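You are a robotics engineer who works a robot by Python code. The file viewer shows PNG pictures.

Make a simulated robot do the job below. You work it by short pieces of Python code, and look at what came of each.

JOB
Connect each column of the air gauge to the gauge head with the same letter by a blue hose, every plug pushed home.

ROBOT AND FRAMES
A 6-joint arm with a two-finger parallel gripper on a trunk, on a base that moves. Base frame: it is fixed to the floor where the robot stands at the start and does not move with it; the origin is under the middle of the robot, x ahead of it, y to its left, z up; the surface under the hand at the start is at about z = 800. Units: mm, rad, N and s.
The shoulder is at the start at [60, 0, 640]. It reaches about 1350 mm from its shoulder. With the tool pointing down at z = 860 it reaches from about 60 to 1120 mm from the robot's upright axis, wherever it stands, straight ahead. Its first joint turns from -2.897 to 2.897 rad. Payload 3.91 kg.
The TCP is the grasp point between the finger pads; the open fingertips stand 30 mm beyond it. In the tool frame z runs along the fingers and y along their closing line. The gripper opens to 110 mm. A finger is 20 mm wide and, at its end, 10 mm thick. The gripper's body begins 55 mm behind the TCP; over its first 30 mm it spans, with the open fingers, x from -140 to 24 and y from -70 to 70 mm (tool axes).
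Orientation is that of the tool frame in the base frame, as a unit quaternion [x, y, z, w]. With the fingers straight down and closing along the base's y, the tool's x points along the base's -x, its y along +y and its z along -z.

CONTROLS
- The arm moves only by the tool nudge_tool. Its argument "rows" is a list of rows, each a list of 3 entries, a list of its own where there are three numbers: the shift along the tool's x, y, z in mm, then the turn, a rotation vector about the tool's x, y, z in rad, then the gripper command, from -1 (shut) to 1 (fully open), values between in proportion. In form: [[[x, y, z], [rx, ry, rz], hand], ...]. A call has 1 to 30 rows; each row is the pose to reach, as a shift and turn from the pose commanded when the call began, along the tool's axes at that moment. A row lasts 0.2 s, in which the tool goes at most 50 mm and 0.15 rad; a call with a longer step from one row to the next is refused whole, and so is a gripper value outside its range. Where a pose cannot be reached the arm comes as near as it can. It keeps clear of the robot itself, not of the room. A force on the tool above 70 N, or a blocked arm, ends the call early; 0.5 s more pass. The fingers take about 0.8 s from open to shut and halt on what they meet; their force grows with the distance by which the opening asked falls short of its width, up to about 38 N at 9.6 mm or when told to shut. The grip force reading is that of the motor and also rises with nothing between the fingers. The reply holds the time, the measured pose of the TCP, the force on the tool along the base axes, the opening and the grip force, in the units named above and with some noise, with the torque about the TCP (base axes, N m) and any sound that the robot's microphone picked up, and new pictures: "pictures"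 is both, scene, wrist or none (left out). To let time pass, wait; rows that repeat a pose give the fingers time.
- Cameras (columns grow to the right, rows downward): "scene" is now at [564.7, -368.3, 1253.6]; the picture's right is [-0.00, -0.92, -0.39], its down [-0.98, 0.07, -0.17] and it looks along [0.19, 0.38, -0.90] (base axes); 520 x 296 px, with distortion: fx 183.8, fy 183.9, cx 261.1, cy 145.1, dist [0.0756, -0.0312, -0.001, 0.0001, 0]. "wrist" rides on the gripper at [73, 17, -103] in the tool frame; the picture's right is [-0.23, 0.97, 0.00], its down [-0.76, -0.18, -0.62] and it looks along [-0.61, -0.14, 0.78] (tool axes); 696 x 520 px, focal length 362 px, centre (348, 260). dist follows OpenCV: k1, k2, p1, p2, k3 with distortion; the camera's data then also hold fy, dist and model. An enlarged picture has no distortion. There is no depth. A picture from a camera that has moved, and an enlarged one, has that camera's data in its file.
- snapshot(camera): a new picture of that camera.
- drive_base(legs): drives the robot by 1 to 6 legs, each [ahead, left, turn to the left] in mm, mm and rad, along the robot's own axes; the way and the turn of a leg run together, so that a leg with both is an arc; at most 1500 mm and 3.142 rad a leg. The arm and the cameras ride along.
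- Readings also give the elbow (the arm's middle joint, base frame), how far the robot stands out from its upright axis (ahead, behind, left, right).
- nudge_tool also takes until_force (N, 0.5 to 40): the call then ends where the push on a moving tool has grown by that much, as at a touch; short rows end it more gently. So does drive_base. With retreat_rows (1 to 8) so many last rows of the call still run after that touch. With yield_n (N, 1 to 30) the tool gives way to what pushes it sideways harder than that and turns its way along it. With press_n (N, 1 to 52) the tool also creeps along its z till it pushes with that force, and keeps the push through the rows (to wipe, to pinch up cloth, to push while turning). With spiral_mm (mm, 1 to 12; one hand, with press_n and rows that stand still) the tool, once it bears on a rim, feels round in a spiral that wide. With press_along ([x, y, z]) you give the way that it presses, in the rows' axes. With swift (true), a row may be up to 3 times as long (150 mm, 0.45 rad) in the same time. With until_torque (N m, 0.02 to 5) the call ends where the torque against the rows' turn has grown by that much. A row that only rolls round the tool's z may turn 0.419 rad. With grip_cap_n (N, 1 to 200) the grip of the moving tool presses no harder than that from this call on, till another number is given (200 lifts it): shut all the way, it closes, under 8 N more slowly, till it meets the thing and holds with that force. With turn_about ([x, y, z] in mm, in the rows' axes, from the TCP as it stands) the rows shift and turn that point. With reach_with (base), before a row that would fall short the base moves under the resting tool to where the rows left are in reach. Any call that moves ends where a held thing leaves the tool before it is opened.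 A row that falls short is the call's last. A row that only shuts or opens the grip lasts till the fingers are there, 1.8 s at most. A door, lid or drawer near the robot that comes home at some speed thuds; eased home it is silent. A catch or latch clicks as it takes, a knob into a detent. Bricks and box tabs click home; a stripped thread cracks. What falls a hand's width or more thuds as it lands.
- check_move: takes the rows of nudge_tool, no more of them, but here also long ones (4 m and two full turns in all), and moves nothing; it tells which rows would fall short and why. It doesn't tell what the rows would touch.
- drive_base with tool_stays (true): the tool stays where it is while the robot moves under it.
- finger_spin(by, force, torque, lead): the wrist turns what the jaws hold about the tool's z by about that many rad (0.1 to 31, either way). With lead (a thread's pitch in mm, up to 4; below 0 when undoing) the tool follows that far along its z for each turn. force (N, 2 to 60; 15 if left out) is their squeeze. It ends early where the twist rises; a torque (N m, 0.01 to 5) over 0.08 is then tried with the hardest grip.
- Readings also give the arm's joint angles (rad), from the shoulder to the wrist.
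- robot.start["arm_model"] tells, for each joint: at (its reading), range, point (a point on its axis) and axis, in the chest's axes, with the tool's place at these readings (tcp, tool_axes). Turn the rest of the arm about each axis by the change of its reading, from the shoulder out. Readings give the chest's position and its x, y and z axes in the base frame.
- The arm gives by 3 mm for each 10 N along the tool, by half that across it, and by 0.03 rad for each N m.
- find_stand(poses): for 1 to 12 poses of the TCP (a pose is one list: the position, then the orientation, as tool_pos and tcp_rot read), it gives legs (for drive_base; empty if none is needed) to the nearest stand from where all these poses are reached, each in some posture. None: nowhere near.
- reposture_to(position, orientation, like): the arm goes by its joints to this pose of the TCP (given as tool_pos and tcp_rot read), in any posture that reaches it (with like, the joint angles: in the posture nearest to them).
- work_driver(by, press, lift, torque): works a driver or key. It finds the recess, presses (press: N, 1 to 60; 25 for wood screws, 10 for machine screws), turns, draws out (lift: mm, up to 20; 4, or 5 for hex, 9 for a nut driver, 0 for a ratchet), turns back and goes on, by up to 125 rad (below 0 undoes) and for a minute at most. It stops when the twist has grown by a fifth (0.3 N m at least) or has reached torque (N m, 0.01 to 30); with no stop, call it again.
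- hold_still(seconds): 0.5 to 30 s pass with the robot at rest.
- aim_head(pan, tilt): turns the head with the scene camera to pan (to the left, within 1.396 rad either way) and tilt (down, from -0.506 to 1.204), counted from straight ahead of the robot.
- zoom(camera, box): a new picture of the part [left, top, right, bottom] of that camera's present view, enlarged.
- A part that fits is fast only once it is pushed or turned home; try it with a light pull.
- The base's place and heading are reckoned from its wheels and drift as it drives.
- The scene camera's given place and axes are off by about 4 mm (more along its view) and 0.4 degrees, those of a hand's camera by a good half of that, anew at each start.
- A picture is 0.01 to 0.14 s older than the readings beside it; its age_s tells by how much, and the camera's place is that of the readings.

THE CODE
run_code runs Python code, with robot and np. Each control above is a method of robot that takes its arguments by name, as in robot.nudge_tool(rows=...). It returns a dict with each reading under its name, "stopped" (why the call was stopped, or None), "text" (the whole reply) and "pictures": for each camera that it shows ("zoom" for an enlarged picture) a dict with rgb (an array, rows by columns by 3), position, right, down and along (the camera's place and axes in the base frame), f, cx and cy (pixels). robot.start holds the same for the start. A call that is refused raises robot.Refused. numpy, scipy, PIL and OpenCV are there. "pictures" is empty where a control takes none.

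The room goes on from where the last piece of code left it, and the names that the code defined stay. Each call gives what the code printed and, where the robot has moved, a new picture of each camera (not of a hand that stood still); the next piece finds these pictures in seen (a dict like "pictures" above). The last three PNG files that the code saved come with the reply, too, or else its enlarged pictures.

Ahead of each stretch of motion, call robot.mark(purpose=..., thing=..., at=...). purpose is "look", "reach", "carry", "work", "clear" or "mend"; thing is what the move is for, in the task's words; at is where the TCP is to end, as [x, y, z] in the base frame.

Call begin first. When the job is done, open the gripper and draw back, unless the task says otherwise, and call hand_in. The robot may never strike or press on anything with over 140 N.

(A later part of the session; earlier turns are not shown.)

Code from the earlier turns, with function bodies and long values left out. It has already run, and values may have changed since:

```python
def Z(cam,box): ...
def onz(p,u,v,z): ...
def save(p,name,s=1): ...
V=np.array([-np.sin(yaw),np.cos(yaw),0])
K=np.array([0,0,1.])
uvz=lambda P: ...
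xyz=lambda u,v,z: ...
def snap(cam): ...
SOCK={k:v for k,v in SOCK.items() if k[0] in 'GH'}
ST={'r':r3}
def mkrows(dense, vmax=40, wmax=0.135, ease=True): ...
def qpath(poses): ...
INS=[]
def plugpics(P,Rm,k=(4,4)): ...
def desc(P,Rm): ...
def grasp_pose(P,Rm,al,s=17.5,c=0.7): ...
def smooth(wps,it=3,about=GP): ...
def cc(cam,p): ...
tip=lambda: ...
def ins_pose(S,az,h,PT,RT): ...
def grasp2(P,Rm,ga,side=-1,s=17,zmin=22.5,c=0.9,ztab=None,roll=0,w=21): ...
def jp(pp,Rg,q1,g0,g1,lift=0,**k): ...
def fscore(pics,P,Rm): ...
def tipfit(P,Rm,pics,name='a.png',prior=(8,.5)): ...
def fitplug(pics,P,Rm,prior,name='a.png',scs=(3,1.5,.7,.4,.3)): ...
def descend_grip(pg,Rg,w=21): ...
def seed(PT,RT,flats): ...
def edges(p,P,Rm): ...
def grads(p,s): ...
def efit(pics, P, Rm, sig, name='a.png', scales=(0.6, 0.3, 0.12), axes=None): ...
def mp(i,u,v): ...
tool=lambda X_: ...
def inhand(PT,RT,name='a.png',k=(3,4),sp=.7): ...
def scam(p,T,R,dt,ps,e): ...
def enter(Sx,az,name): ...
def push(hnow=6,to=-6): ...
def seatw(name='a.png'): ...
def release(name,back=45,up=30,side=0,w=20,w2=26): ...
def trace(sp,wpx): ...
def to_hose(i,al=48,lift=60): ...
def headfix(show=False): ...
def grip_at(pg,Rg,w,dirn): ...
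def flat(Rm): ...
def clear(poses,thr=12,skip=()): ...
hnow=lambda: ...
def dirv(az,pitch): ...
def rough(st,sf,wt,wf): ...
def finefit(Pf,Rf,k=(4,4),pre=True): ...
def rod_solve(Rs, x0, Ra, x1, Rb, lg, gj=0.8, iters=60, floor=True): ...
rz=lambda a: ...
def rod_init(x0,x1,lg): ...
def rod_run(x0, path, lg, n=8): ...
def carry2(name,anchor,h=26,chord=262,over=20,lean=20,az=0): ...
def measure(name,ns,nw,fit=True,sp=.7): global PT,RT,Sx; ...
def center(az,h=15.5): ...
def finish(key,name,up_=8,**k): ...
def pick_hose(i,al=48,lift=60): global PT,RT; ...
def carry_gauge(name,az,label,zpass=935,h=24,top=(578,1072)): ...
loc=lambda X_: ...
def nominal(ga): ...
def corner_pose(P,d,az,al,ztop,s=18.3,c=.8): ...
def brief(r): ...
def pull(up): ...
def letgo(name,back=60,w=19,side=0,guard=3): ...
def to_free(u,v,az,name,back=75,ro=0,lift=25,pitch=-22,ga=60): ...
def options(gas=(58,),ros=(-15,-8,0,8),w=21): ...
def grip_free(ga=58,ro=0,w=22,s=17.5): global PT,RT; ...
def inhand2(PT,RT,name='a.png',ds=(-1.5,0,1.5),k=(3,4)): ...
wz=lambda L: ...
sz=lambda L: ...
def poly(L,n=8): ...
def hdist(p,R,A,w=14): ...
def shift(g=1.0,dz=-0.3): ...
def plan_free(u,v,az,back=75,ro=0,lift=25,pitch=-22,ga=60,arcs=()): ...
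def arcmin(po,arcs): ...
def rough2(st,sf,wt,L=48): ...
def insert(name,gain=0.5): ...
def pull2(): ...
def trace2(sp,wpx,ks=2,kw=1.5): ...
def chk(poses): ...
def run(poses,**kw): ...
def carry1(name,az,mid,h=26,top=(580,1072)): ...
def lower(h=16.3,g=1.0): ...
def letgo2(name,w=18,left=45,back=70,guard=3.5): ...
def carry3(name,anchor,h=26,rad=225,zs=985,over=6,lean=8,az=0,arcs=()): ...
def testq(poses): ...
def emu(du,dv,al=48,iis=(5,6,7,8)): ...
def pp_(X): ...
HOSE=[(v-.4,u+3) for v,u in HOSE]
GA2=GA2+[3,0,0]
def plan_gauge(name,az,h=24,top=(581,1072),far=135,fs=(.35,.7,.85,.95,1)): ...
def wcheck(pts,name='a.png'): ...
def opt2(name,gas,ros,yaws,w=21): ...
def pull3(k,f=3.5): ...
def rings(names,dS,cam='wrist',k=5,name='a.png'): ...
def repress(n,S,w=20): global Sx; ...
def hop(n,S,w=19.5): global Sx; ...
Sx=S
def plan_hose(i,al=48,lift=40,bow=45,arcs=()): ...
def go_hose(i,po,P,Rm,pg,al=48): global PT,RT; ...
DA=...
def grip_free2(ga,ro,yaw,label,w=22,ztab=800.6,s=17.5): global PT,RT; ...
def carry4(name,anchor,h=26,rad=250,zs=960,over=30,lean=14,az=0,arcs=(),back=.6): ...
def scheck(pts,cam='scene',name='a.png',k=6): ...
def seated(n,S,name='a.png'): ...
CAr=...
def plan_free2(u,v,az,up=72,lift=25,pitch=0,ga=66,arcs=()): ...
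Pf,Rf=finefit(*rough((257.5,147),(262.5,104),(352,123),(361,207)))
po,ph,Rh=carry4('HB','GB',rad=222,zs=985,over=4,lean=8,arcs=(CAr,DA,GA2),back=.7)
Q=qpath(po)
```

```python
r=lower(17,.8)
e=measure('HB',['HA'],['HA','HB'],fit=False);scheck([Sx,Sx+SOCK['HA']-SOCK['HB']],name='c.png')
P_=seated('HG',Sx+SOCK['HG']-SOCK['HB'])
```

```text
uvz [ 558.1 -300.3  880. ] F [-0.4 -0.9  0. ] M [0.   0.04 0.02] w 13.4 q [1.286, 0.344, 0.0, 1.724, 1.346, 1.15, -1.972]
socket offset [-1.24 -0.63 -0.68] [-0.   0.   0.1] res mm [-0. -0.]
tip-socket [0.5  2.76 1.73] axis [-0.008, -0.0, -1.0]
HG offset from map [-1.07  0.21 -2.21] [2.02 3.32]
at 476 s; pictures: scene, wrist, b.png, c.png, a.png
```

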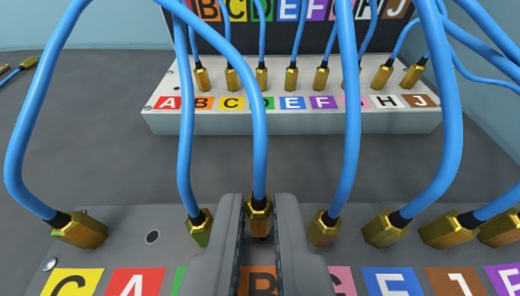

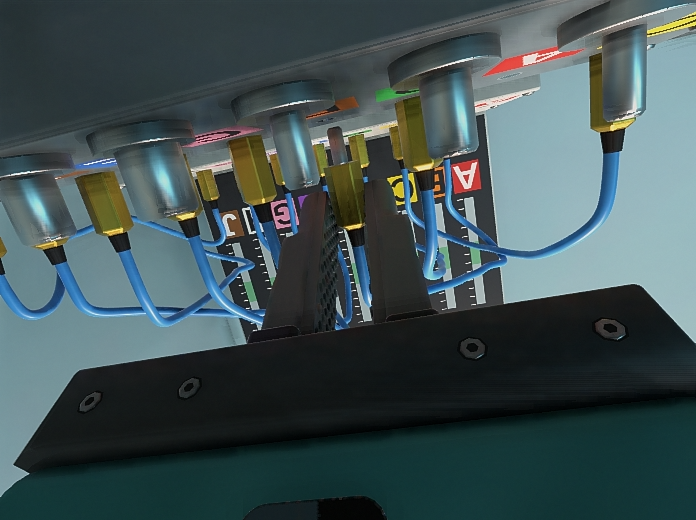

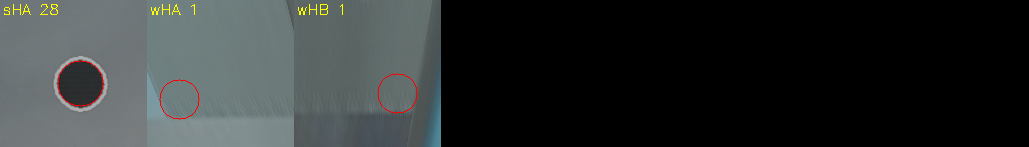

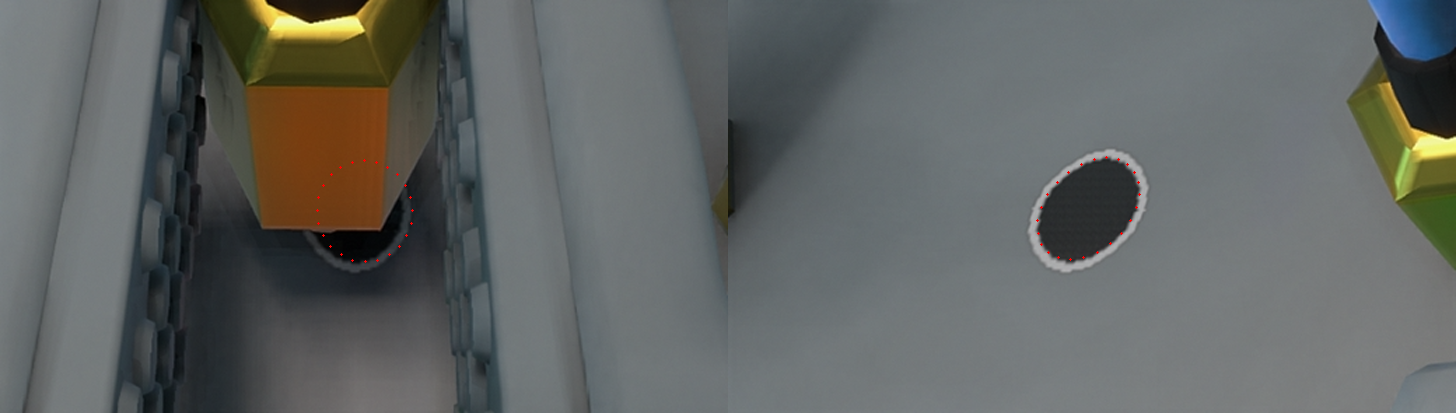

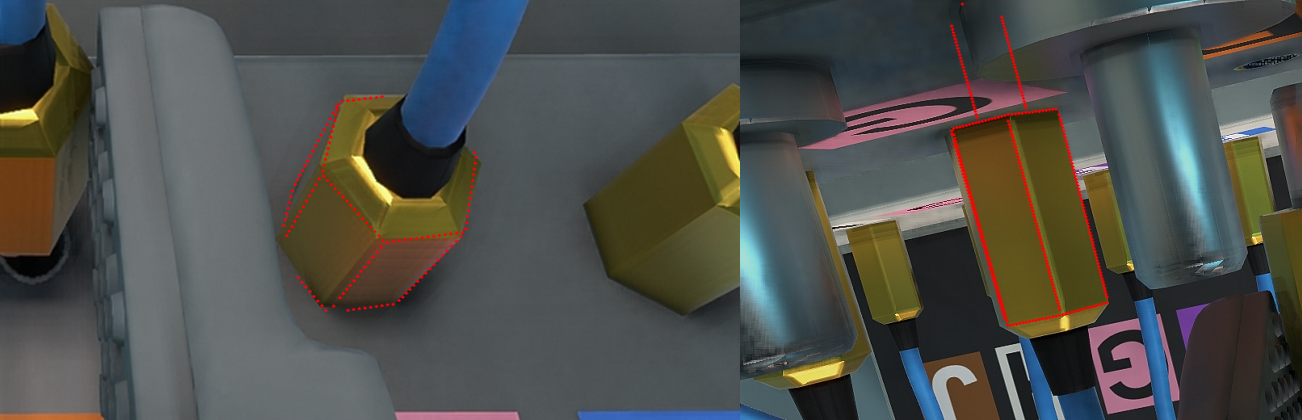

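```python
Sx=SOCK['HB']+xyz(-1.1,0,-2.1);print(uvz(tip()-Sx))
r=shift(.85,-.5);headfix()
P_=seated('HG',Sx+SOCK['HG']-SOCK['HB']);Sx=P_+SOCK['HB']-SOCK['HG'];print(uvz(tip()-Sx));scheck([Sx,Sx+SOCK['HA']-SOCK['HB']],name='c.png')
```

```text
[0.36 2.13 3.15]
uvz [ 557.  -303.2  881.5] F [-0.  -0.5 -0.3] M [ 0.   -0.03  0.03] w 13.4 q [1.288, 0.347, 0.0, 1.721, 1.346, 1.152, -1.972]
HG offset from map [-0.74 -0.97 -0.2 ] [2.21 2.73]
[-1.11  0.21  2.74]
at 476 s; pictures: scene, wrist, a.png, c.png
```

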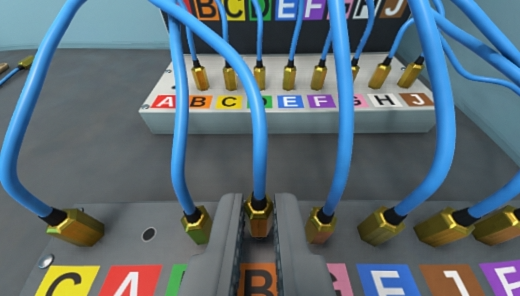

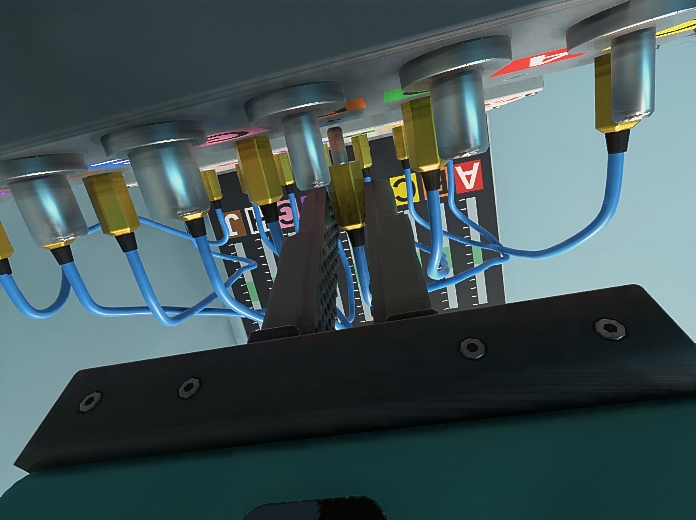

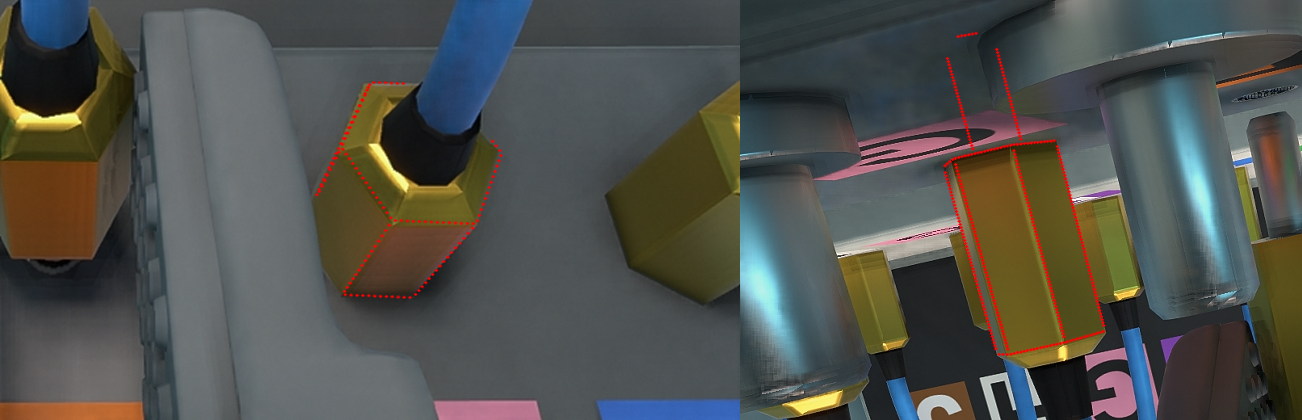

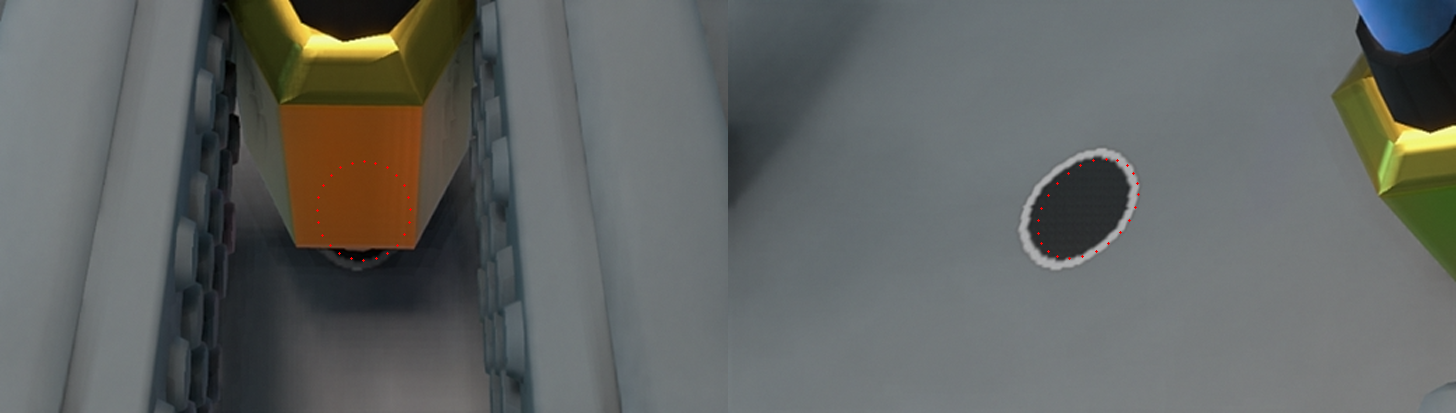

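```python
Sx=Sx+0.35*V
ok=insert('plug of blue hose B into gauge head B',gain=0.8);print(ok)
if ok: r,m=pull3(2.5,4)
```

```text
uvz [ 558.  -302.8  871.9] F [-0.1  3.3  1.7] M [ 0.12 -0.08  0.14] w 13.4 q [1.288, 0.356, 0.0, 1.728, 1.353, 1.154, -1.988]
h 7.2
uvz [ 559.4 -302.7  863.4] F [-2.5  1.2 13.1] M [ 0.04 -0.27  0.05] w 13.4 q [1.288, 0.363, 0.0, 1.737, 1.368, 1.148, -2.009]
   >> heard: snap
moved [ 1.4  0.1 -8.5]
h -1.2
True
uvz [ 559.9 -302.7  863.7] F [-3.2  0.  -3.3] M [-0.01  0.13  0.03] w 13.4 q [1.286, 0.36, 0.0, 1.735, 1.354, 1.145, -1.998]
rose 0.3
at 480 s; pictures: scene, wrist, a.png
```

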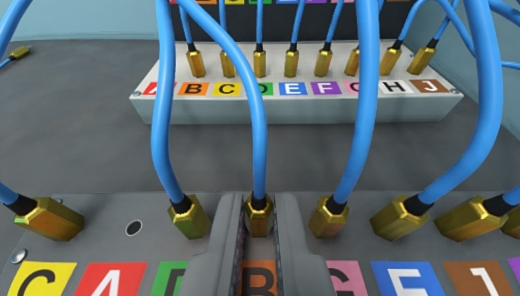

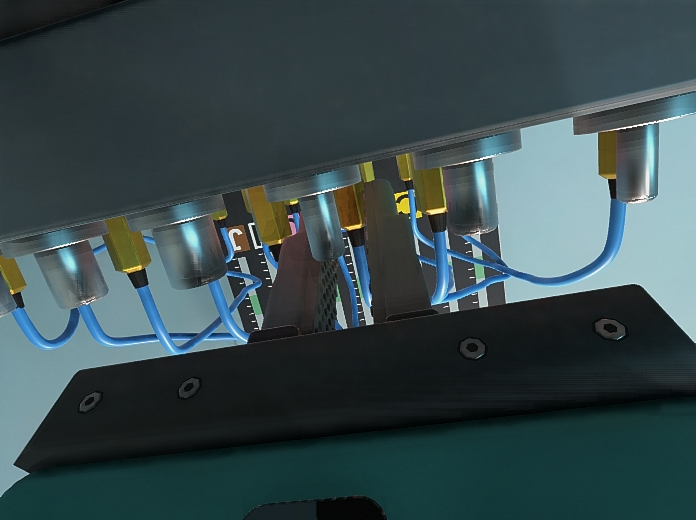

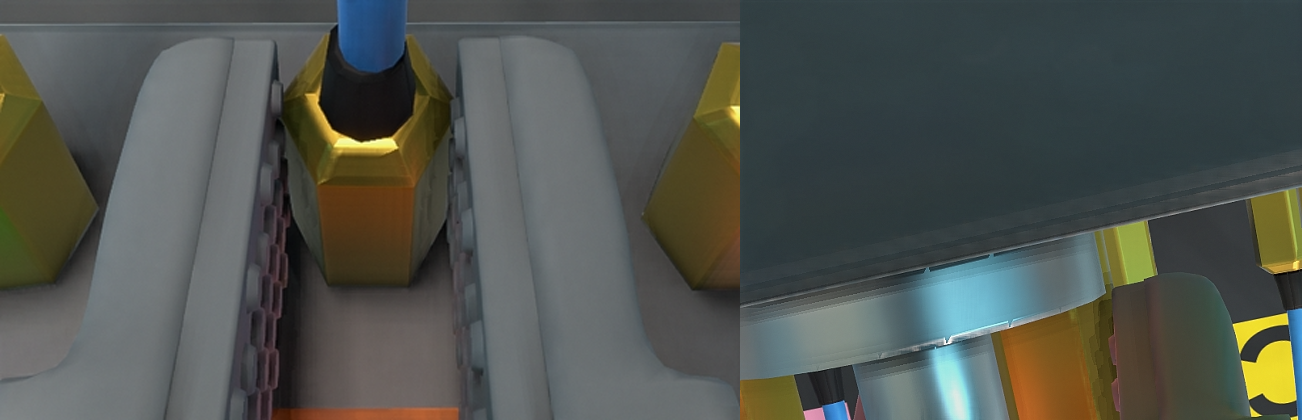

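```python
INS.append('HB')
F=np.array(ST['r']['wrist_force']);T_=ST['T']+np.clip(F*.25,-1.5,1.5);R_=ST['R'].copy();z=R_[:,2];w=19;pe=T_-72*z+42*K+85*V
robot.mark(purpose='clear',thing='plug of blue hose B in gauge head B',at=pe.round().tolist())
po=[(T_,R_,w),(T_,R_,w)]+mkrows(smooth([(T_,R_,w),(T_-36*z+3*K,R_,w),(T_-60*z+22*K+30*V,R_,21),(pe,R_,23)]),vmax=24);clear(po[3:],8)
r=run(po);headfix(True)
rings(['HG','HB','HD','HC'],xyz(0,0,0),k=5,name='c.png')
zs=Z('scene',[170,0,400,131]);zw=Z('wrist',[220,60,460,240]);save(zs,'a.png',2);save(zw,'b.png',1.5);Sz=cc('scene',zs);Wz=cc('wrist',zw)
```

```text
clearance: {}
uvz [ 494.1 -218.3  933.1] F [ 0.1 -0.1 -0.2] M [-0.01 -0.   -0.01] w 22.6 q [1.347, 0.162, 0.0, 1.873, 1.304, 1.21, -1.944]
dt [0.0118, -0.0018] 2.6 0.6 0.89
at 482 s; pictures: scene, wrist, c.png, a.png, b.png
```

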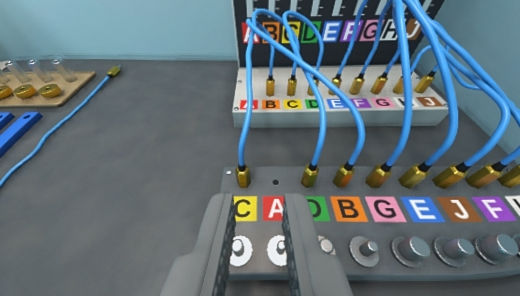

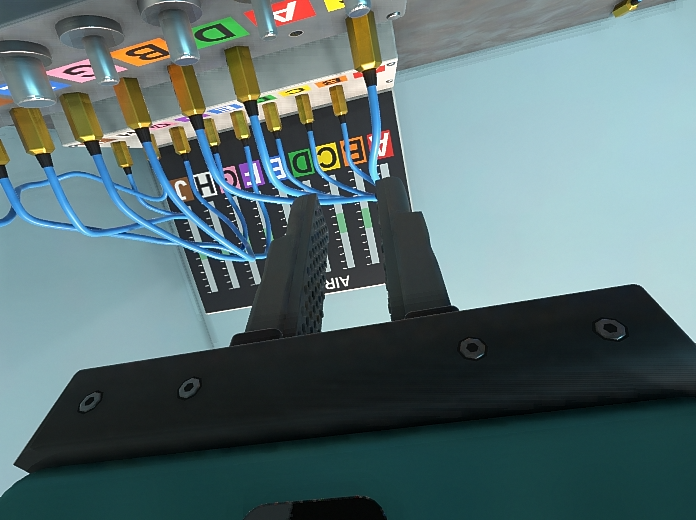

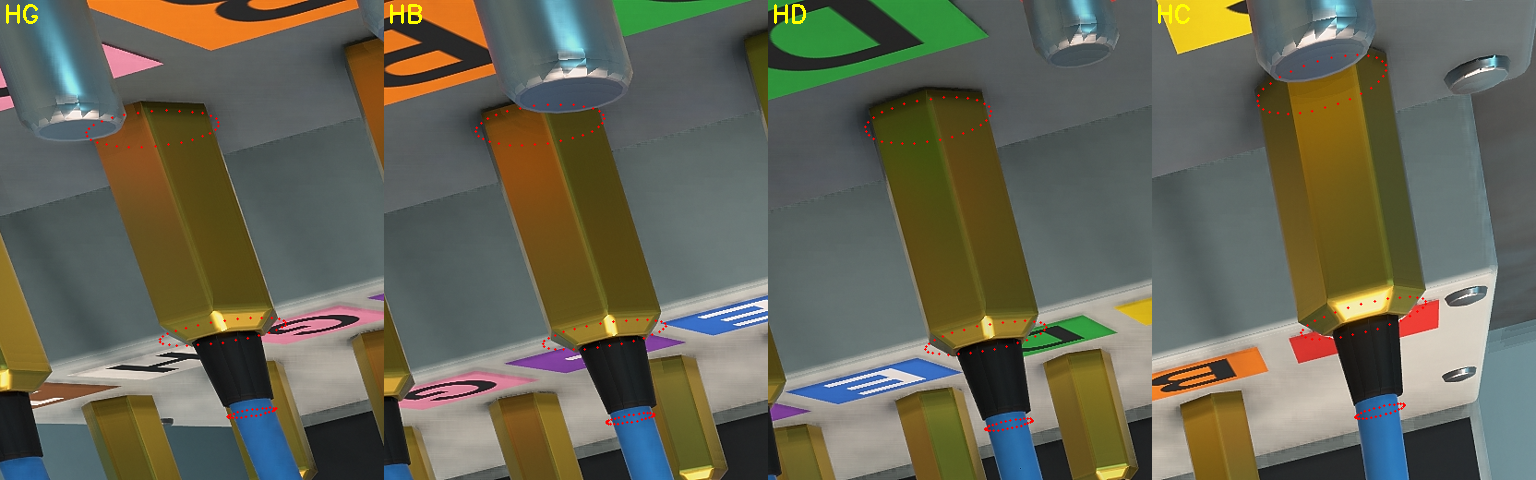

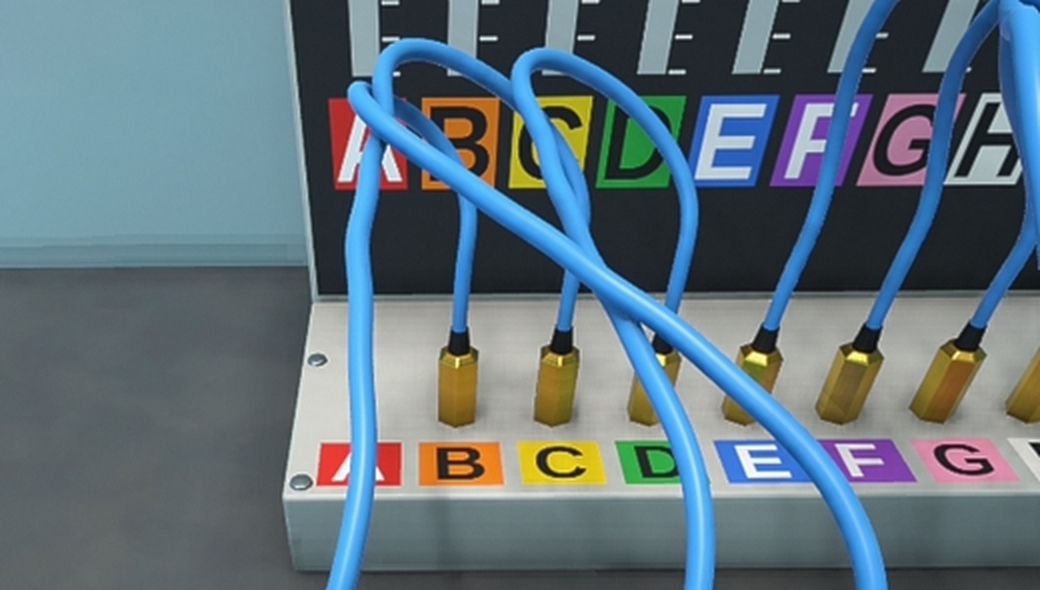

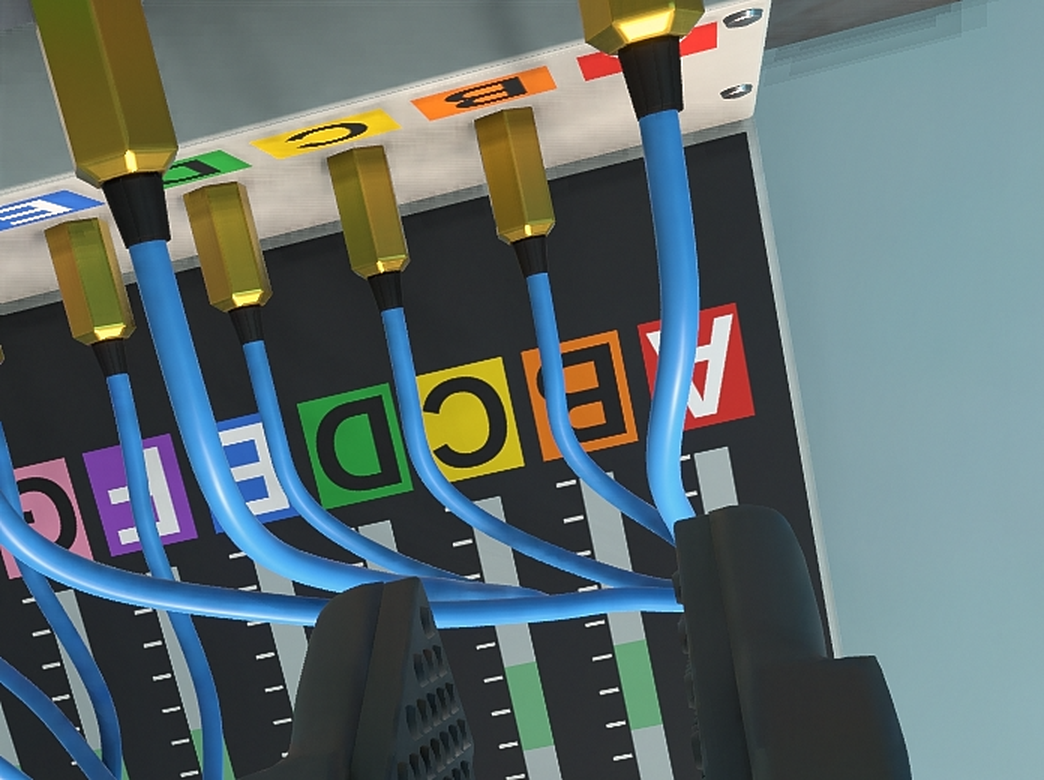

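```python
BA=poly([(585,-302,870),(590,-301,891),(608,-292,912),(650,-260,932),(700,-225,943),(735,-205,946),(765,-197,938),(778,-215,918),(760,-233,897),(749,-234,870)])
pl=plan_hose(8,lift=22,bow=18,arcs=(CAr,BA))
pg=pl[3];Rg=pl[0][-1][1];clear([(pg,Rg,23)],25);print(uvz(pg),HOSE[8])
Sf=cc('scene',snap('scene'));print([uvz(onz(Sf,*p,z)).round() for p,z in (((114,71),806),((95,73),808),((60,104),808),((42,114),810),((0,160),810),((1,185),803),((40,147),803))])
```

```text
clearance: {'fing-table': (17.7, 25)}
34 rows in reach
{'head': (44, 8, [590.0, -202.0, 891.0])}
{}
clearance: {'wcam-table': (14.4, 0), 'fing-table': (0.8, 0), 'fing-bars': (5.2, 0)}
[535.54 104.62 828.31] (106.6, 504)
[array([886., 105., 806.]), array([873., 137., 808.]), array([763., 134., 808.]), array([733., 142., 810.]), array([637., 130., 810.]), array([604., 106., 803.]), array([667., 101., 803.])]
at 482 s; pictures: scene, wrist
```

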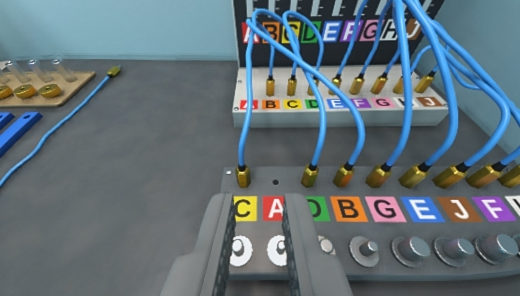

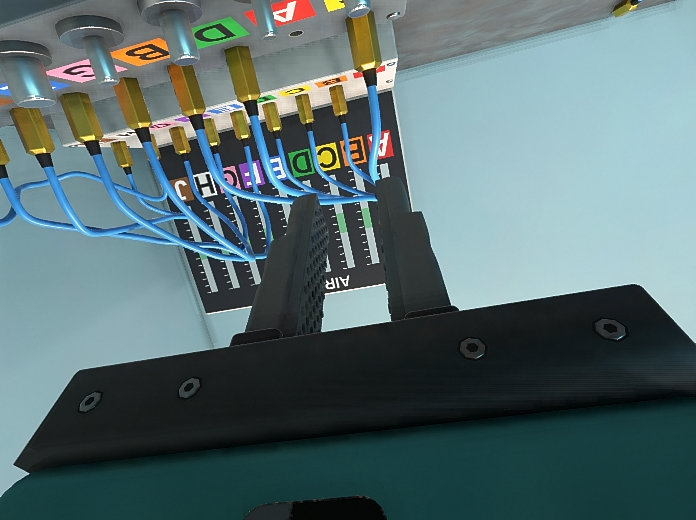

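```python
po,P,Rm,pg=pl
robot.mark(purpose='reach',thing='front plug of blue hose 9',at=pg.round().tolist())
r=run(po);headfix(True)
pics=plugpics(P,Rm,(4,4));P,Rm,m=fitplug(pics,P,Rm,(5,.07),None);desc(P,Rm)
P,Rm,s,m=efit(pics,P,Rm,[1,1,1,.02,.03,.05],'c.png',scales=(.3,.15));desc(P,Rm);print(m)
Sf=cc('scene',snap('scene'));Wf=cc('wrist',snap('wrist'))
```

```text
uvz [531.8 106.3 869.9] F [0.3 1.  0. ] M [-0.    0.01 -0.02] w 22.6 q [0.552, 0.101, 0.0, 1.953, -0.372, 1.829, 2.686]
dt [0.0014, 0.0014] 2.6 0.6 0.83
plug front [502.27 110.76 806.05] az 177.7 pitch 0.8 roll -1.5
plug front [502.66 110.81 806.17] az 177.6 pitch 1.1 roll 1.2
[2.76 3.02]
at 490 s; pictures: scene, wrist, c.png
```

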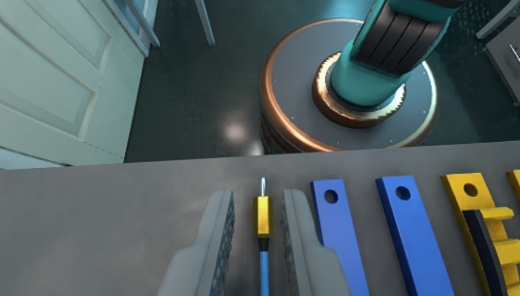

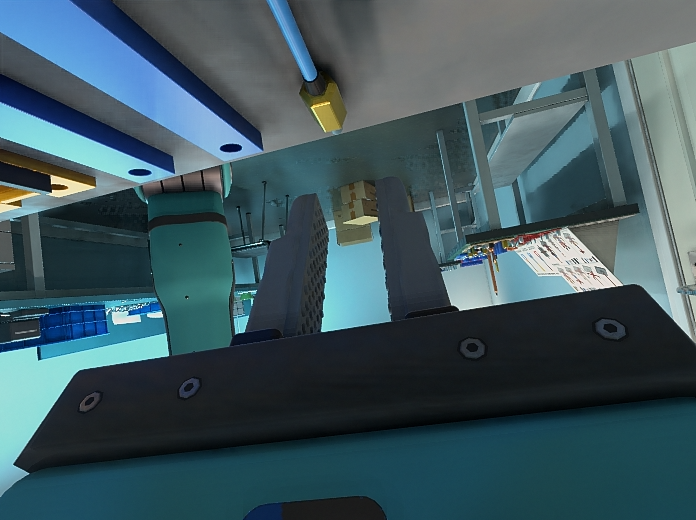

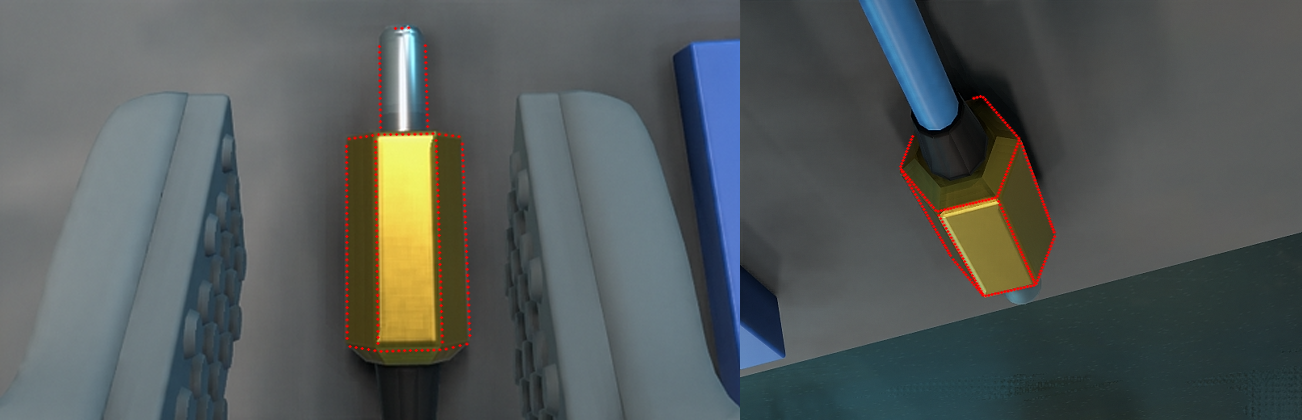

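```python
Pm=P-17.5*Rm[:,2];Rm=flat(Rm);P=Pm+17.5*Rm[:,2]
pg,Rg=grasp_pose(P,Rm,48,s=18.3,c=1.0);chk([(pg+20*K,Rg,23),(pg,Rg,23)]);r=grip_at(pg,Rg,22.5,-K)
PT,RT=seed(Rg.T@(P-pg),Rg.T@Rm,r['grip_width']<12.4)
headfix();PT,RT=inhand2(PT,RT,ds=(-3,-1.5,0,1.5))
po,ph,Rh=plan_gauge('GA',-38,far=140)
Q=qpath(po);print(Q.min(0).round(2),Q.max(0).round(2));clear(po,25)
for pp in (ph,ph-24*K): print([((xyz(*a)-pp)@Rh).round().astype(int).tolist() for a in CAr[::8]]);print([((xyz(*a)-pp)@Rh).round().astype(int).tolist() for a in BA[24::8]])
```

```text
2 rows in reach
uvz [538.5 108.  828.4] F [-0.2 -1.   1. ] M [-0.01 -0.   -0.03] w 13.4 q [0.539, 0.138, 0.0, 1.997, -0.372, 1.766, 2.721]
   >> mean force: [0.27, -0.53, 0.57]
in hand [-6.17  0.11 39.5 ] gamma 41.7 side 0.1 roll -2.1 [2.99 3.38]
clearance: {'fing-gbase': (4.5, 30)}
31 rows in reach
[ 0.54 -0.3   0.    1.73 -0.36  0.48  2.09] [0.91 0.22 0.   1.98 0.62 1.76 2.78]
clearance: {'fing-table': (13.4, 0), 'fing-bars': (10.1, 0), 'fing-plugGB': (16.1, 30)}
[[-96, 101, -54], [-78, 99, -67], [-55, 90, -69], [-24, 70, -63], [20, 35, -42], [62, 9, -14], [79, 13, 14], [70, 34, 37]]
[[11, 108, -42], [31, 49, -39], [45, 12, -31], [53, -13, -12], [56, -7, 17], [40, 19, 31]]
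[[-80, 101, -72], [-63, 99, -85], [-39, 90, -87], [-8, 70, -81], [36, 35, -60], [78, 9, -31], [95, 13, -3], [86, 34, 20]]
[[27, 108, -60], [47, 49, -56], [61, 12, -49], [69, -13, -30], [72, -7, -1], [56, 19, 13]]
at 492 s; pictures: scene, wrist, a.png
```

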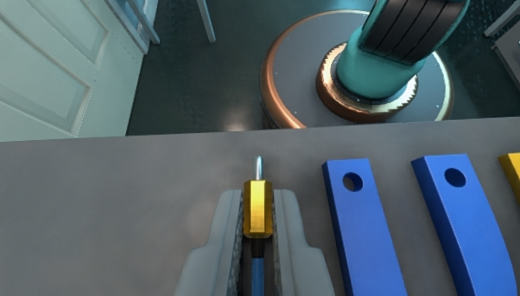

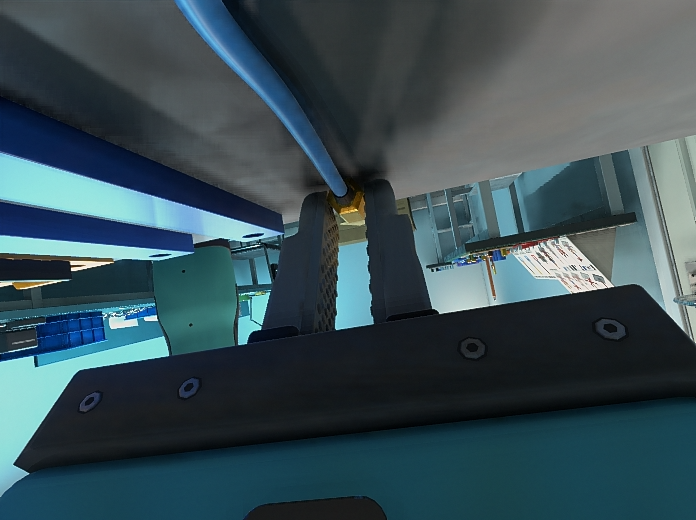

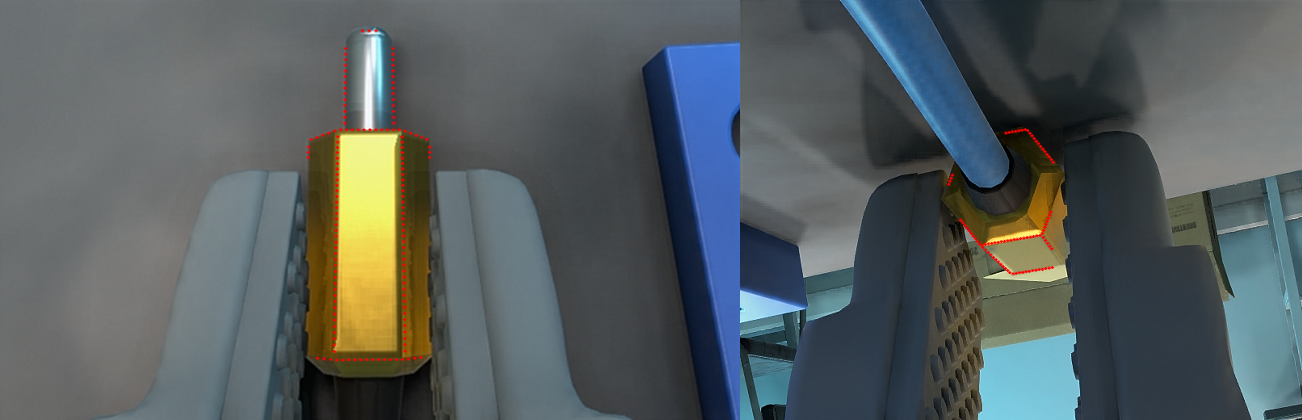

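```python
robot.mark(purpose='carry',thing='plug of blue hose to column A of the air gauge',at=(ph-K*24).round().tolist())
r=run(po)
e=measure('GA',['GA'],[],sp=1.2)
P_=seated('GB',Sx+SOCK['GB']-SOCK['GA'],name='c.png');print(uvz(tip()-(P_+SOCK['GA']-SOCK['GB'])))
```

```text
uvz [ 733.3 -188.   892.7] F [0.8 0.4 0. ] M [ 0.03  0.   -0.01] w 13.4 q [0.843, 0.216, 0.0, 1.733, 0.278, 0.49, 2.749]
socket offset [-0.28 -0.12 -0.33] [0. 0. 0.] res mm [0. 0.]
in hand [-6.27  0.04 39.35] gamma 42.6 side 0.2 roll 0.6 [2.99 3.58]
tip-socket [1.13 0.05 9.58] axis [-0.016, 0.009, -1.0]
GB offset from map [ 0.04 -0.5  -0.81] [3.2  1.75]
[ 0.81  0.44 10.07]
at 500 s; pictures: scene, wrist, b.png, a.png, c.png
```

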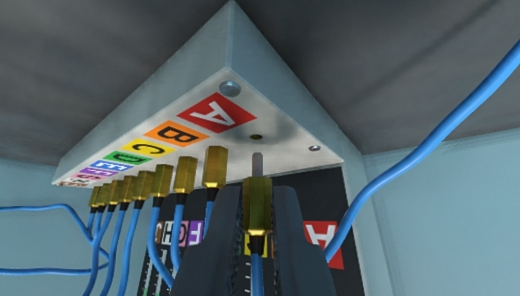

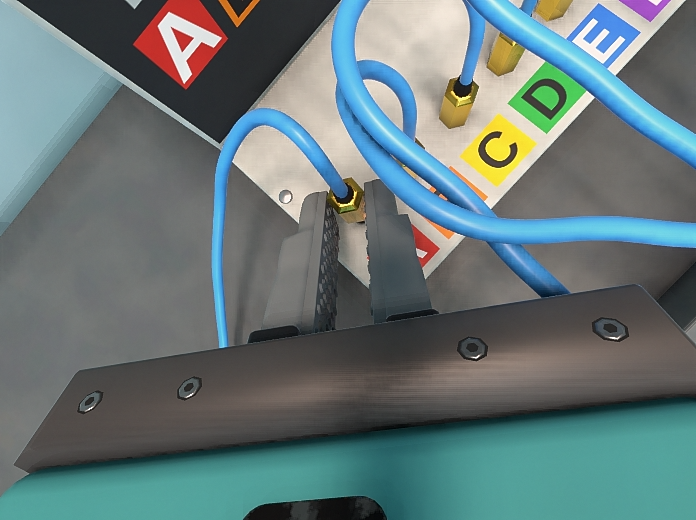

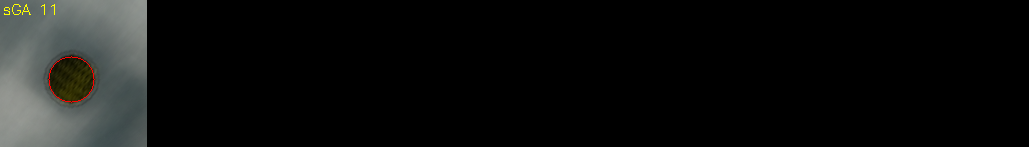

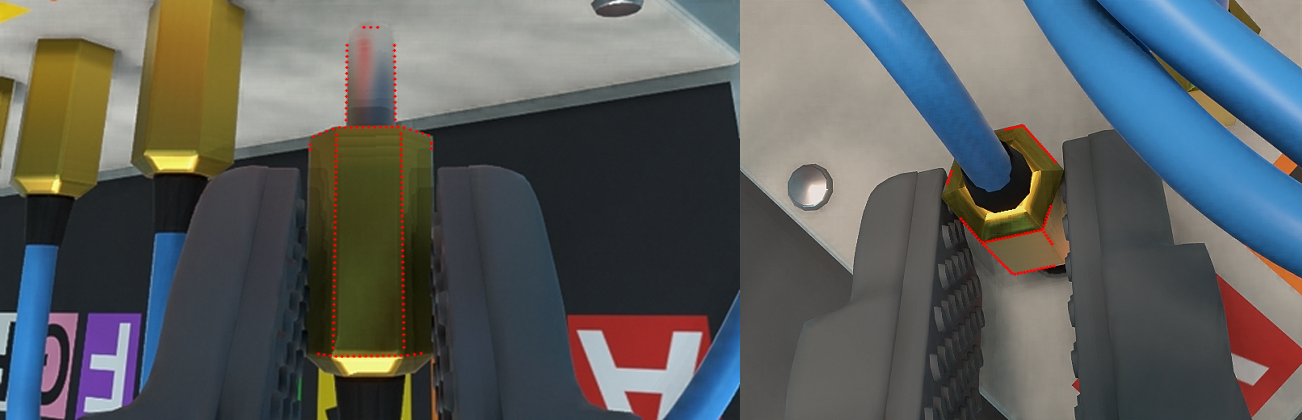

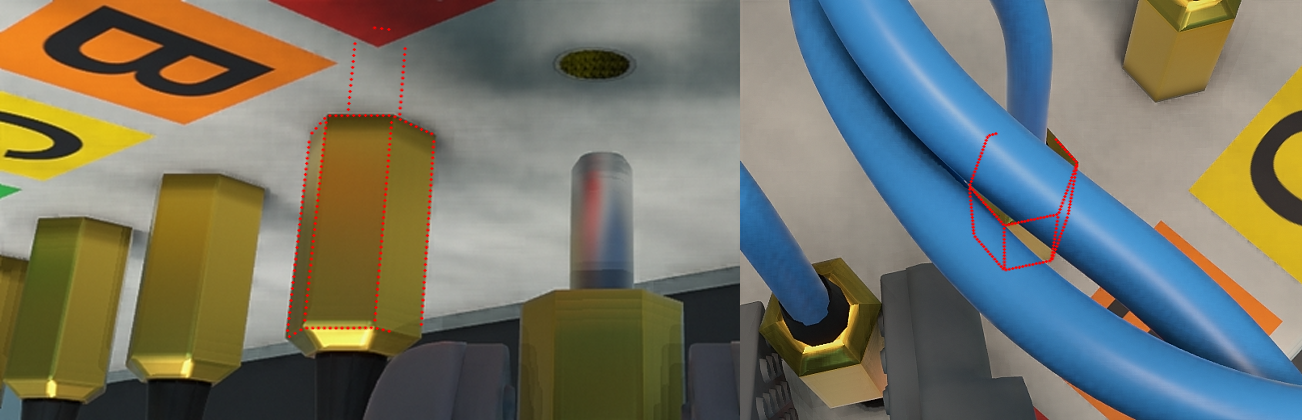

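```python
Sx=(Sx+P_+SOCK['GA']-SOCK['GB'])/2
r=lower(16.8,.7);e=measure('GA',['GA'],[],fit=False);seatw('b.png')
P2=seated('GC',Sx+SOCK['GC']-SOCK['GA'],name='a.png');print(uvz(tip()-(P2+SOCK['GA']-SOCK['GC'])))
P_=seated('GB',Sx+SOCK['GB']-SOCK['GA'],name='c.png');print(uvz(tip()-(P_+SOCK['GA']-SOCK['GB'])))
```

```text
uvz [ 731.9 -187.2  885.1] F [ 0.7  0.3 -0.1] M [ 0.02 -0.02  0.02] w 13.4 q [0.845, 0.218, 0.0, 1.745, 0.286, 0.476, 2.74]
socket offset [-0.18 -0.01 -0.38] [0. 0. 0.] res mm [0. 0.]
tip-socket [-0.44  0.8   2.  ] axis [-0.017, 0.01, -1.0]
GC offset from map [-0.55  0.03 -0.41] [3.14 3.83]
[-0.07  0.76  2.03]
GB offset from map [-0.72  0.24 -0.46] [3.12 1.87]
[0.09 0.55 2.09]
at 501 s; pictures: scene, wrist, b.png, a.png, c.png
```

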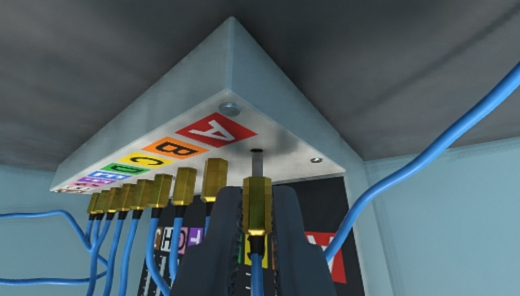

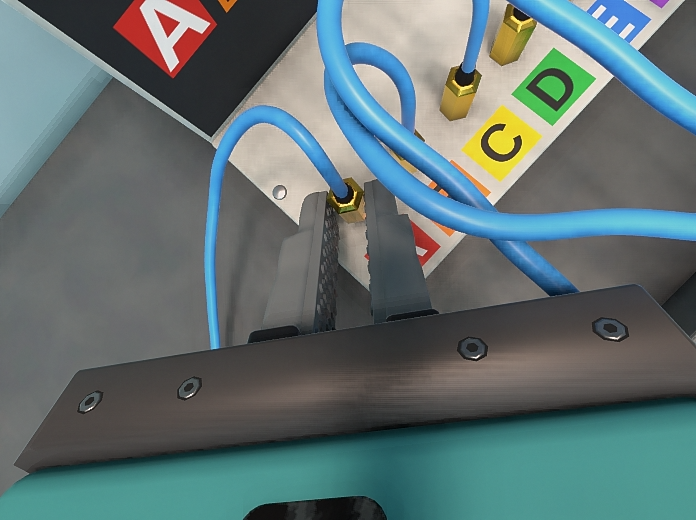

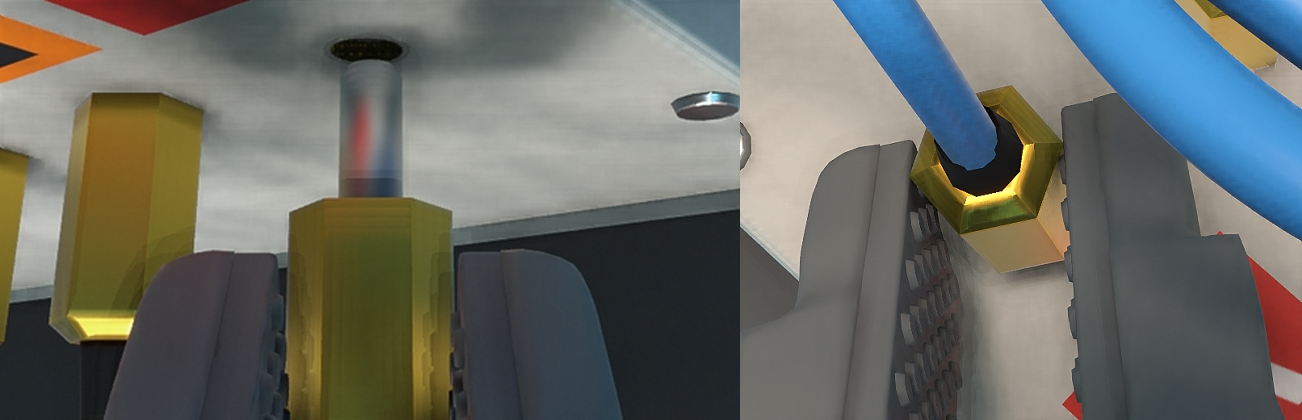

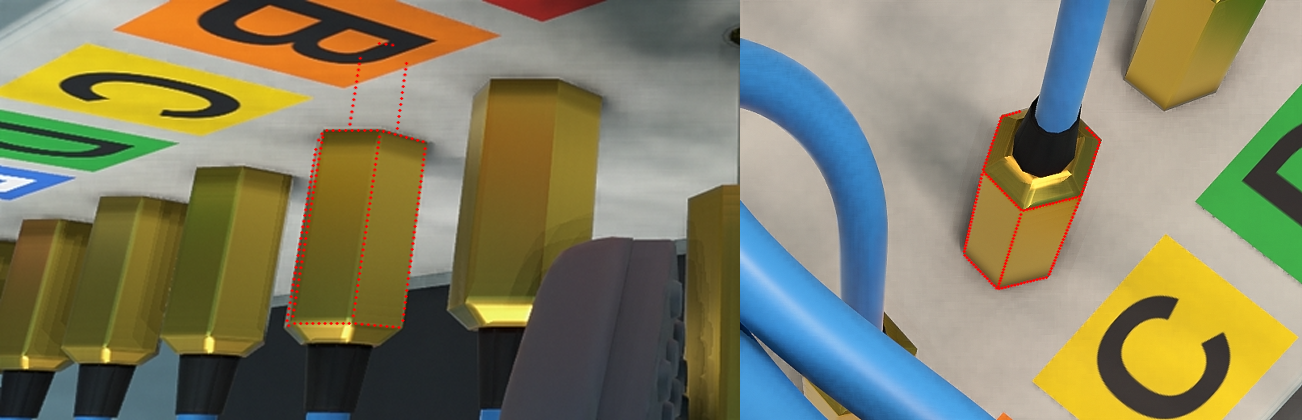

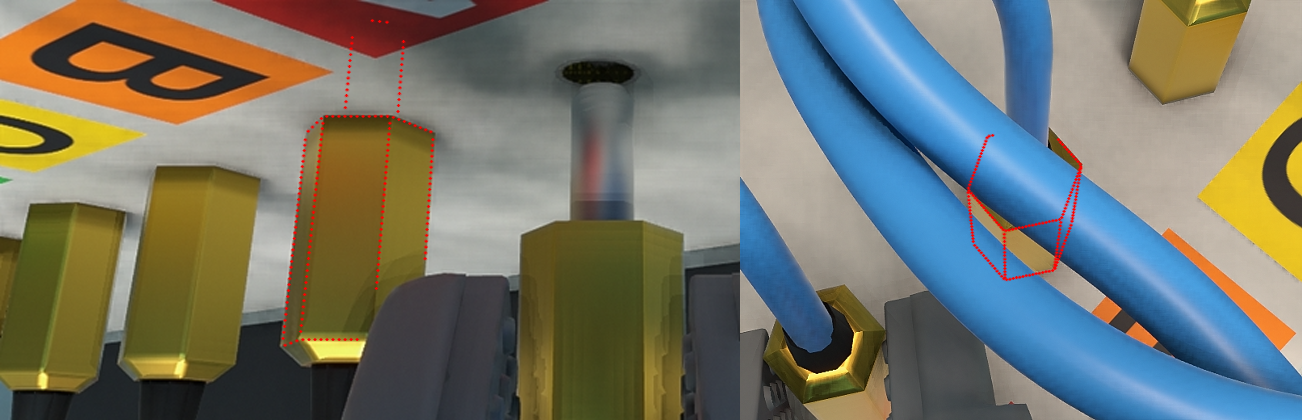

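```python
Sx=P2+SOCK['GA']-SOCK['GC']
ok=insert('plug of blue hose into column A of the air gauge',gain=0.7);print(ok)
if ok: r,m=pull3(2.05,4)
```

```text
uvz [ 731.5 -187.8  876.2] F [-0.9  0.2  2.6] M [-0.06 -0.01  0.  ] w 13.4 q [0.845, 0.223, 0.0, 1.754, 0.295, 0.461, 2.728]
h 7.2
uvz [ 733.5 -185.8  867.8] F [-4.3 -0.7 10.5] M [-0.2  -0.03 -0.04] w 13.4 q [0.843, 0.229, 0.0, 1.766, 0.298, 0.438, 2.724]
   >> heard: snap
moved [ 1.93  2.   -8.4 ]
h -1.1
True
uvz [ 733.5 -186.2  868. ] F [-2.2  0.2 -2.9] M [0.03 0.09 0.  ] w 13.4 q [0.845, 0.229, 0.0, 1.763, 0.305, 0.45, 2.721]
rose 0.2
at 504 s; pictures: scene, wrist, a.png
```

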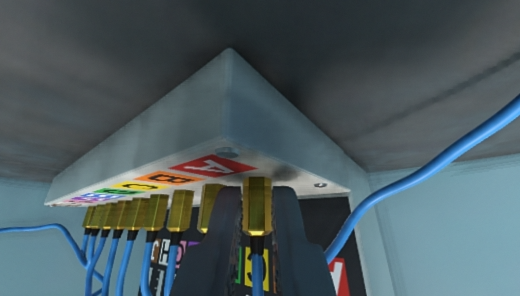

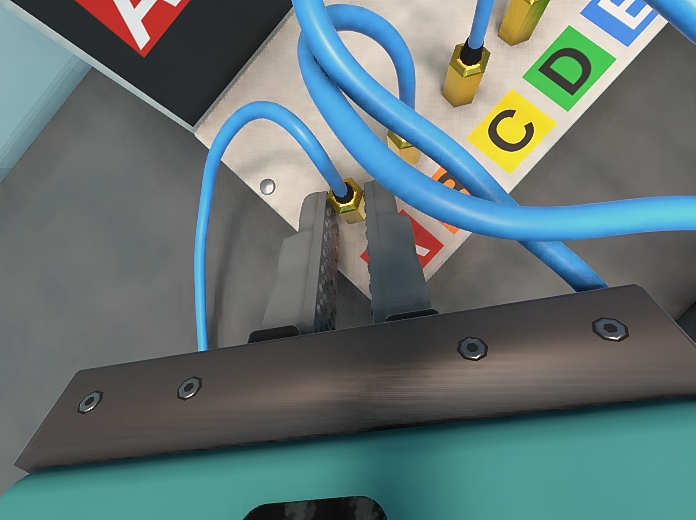

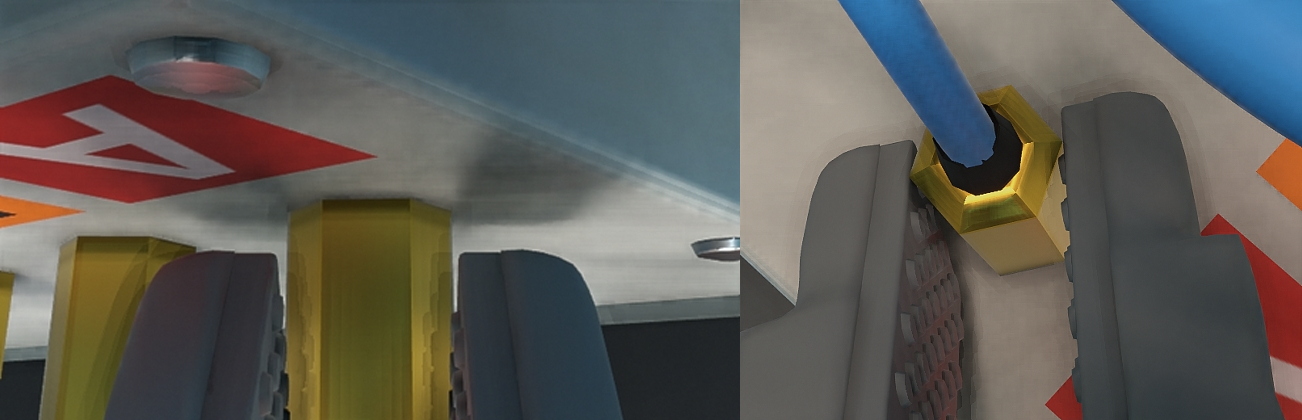

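```python
INS.append('GA')
r=letgo2('plug of blue hose in column A',left=22,back=65)
headfix();Sf=cc('scene',snap('scene'));Wf=cc('wrist',snap('wrist'))
```

```text
clearance: {'fing-gbase': (5.4, 0), 'fing-plugGA': (-0.1, 0)}
23 rows in reach
uvz [ 732.8 -187.8  871. ] F [-0.4 -0.1  0.3] M [-0.02  0.03  0.04] w 17.5 q [0.845, 0.227, 0.0, 1.761, 0.3, 0.454, 2.726]
uvz [ 690.2 -128.2  947. ] F [ 0.9 -0.2  0.1] M [ 0.   -0.02 -0.01] w 17.5 q [0.831, 0.072, 0.0, 1.813, 0.229, 0.543, 2.819]
at 510 s; pictures: scene, wrist, 1964_zoom.png
```

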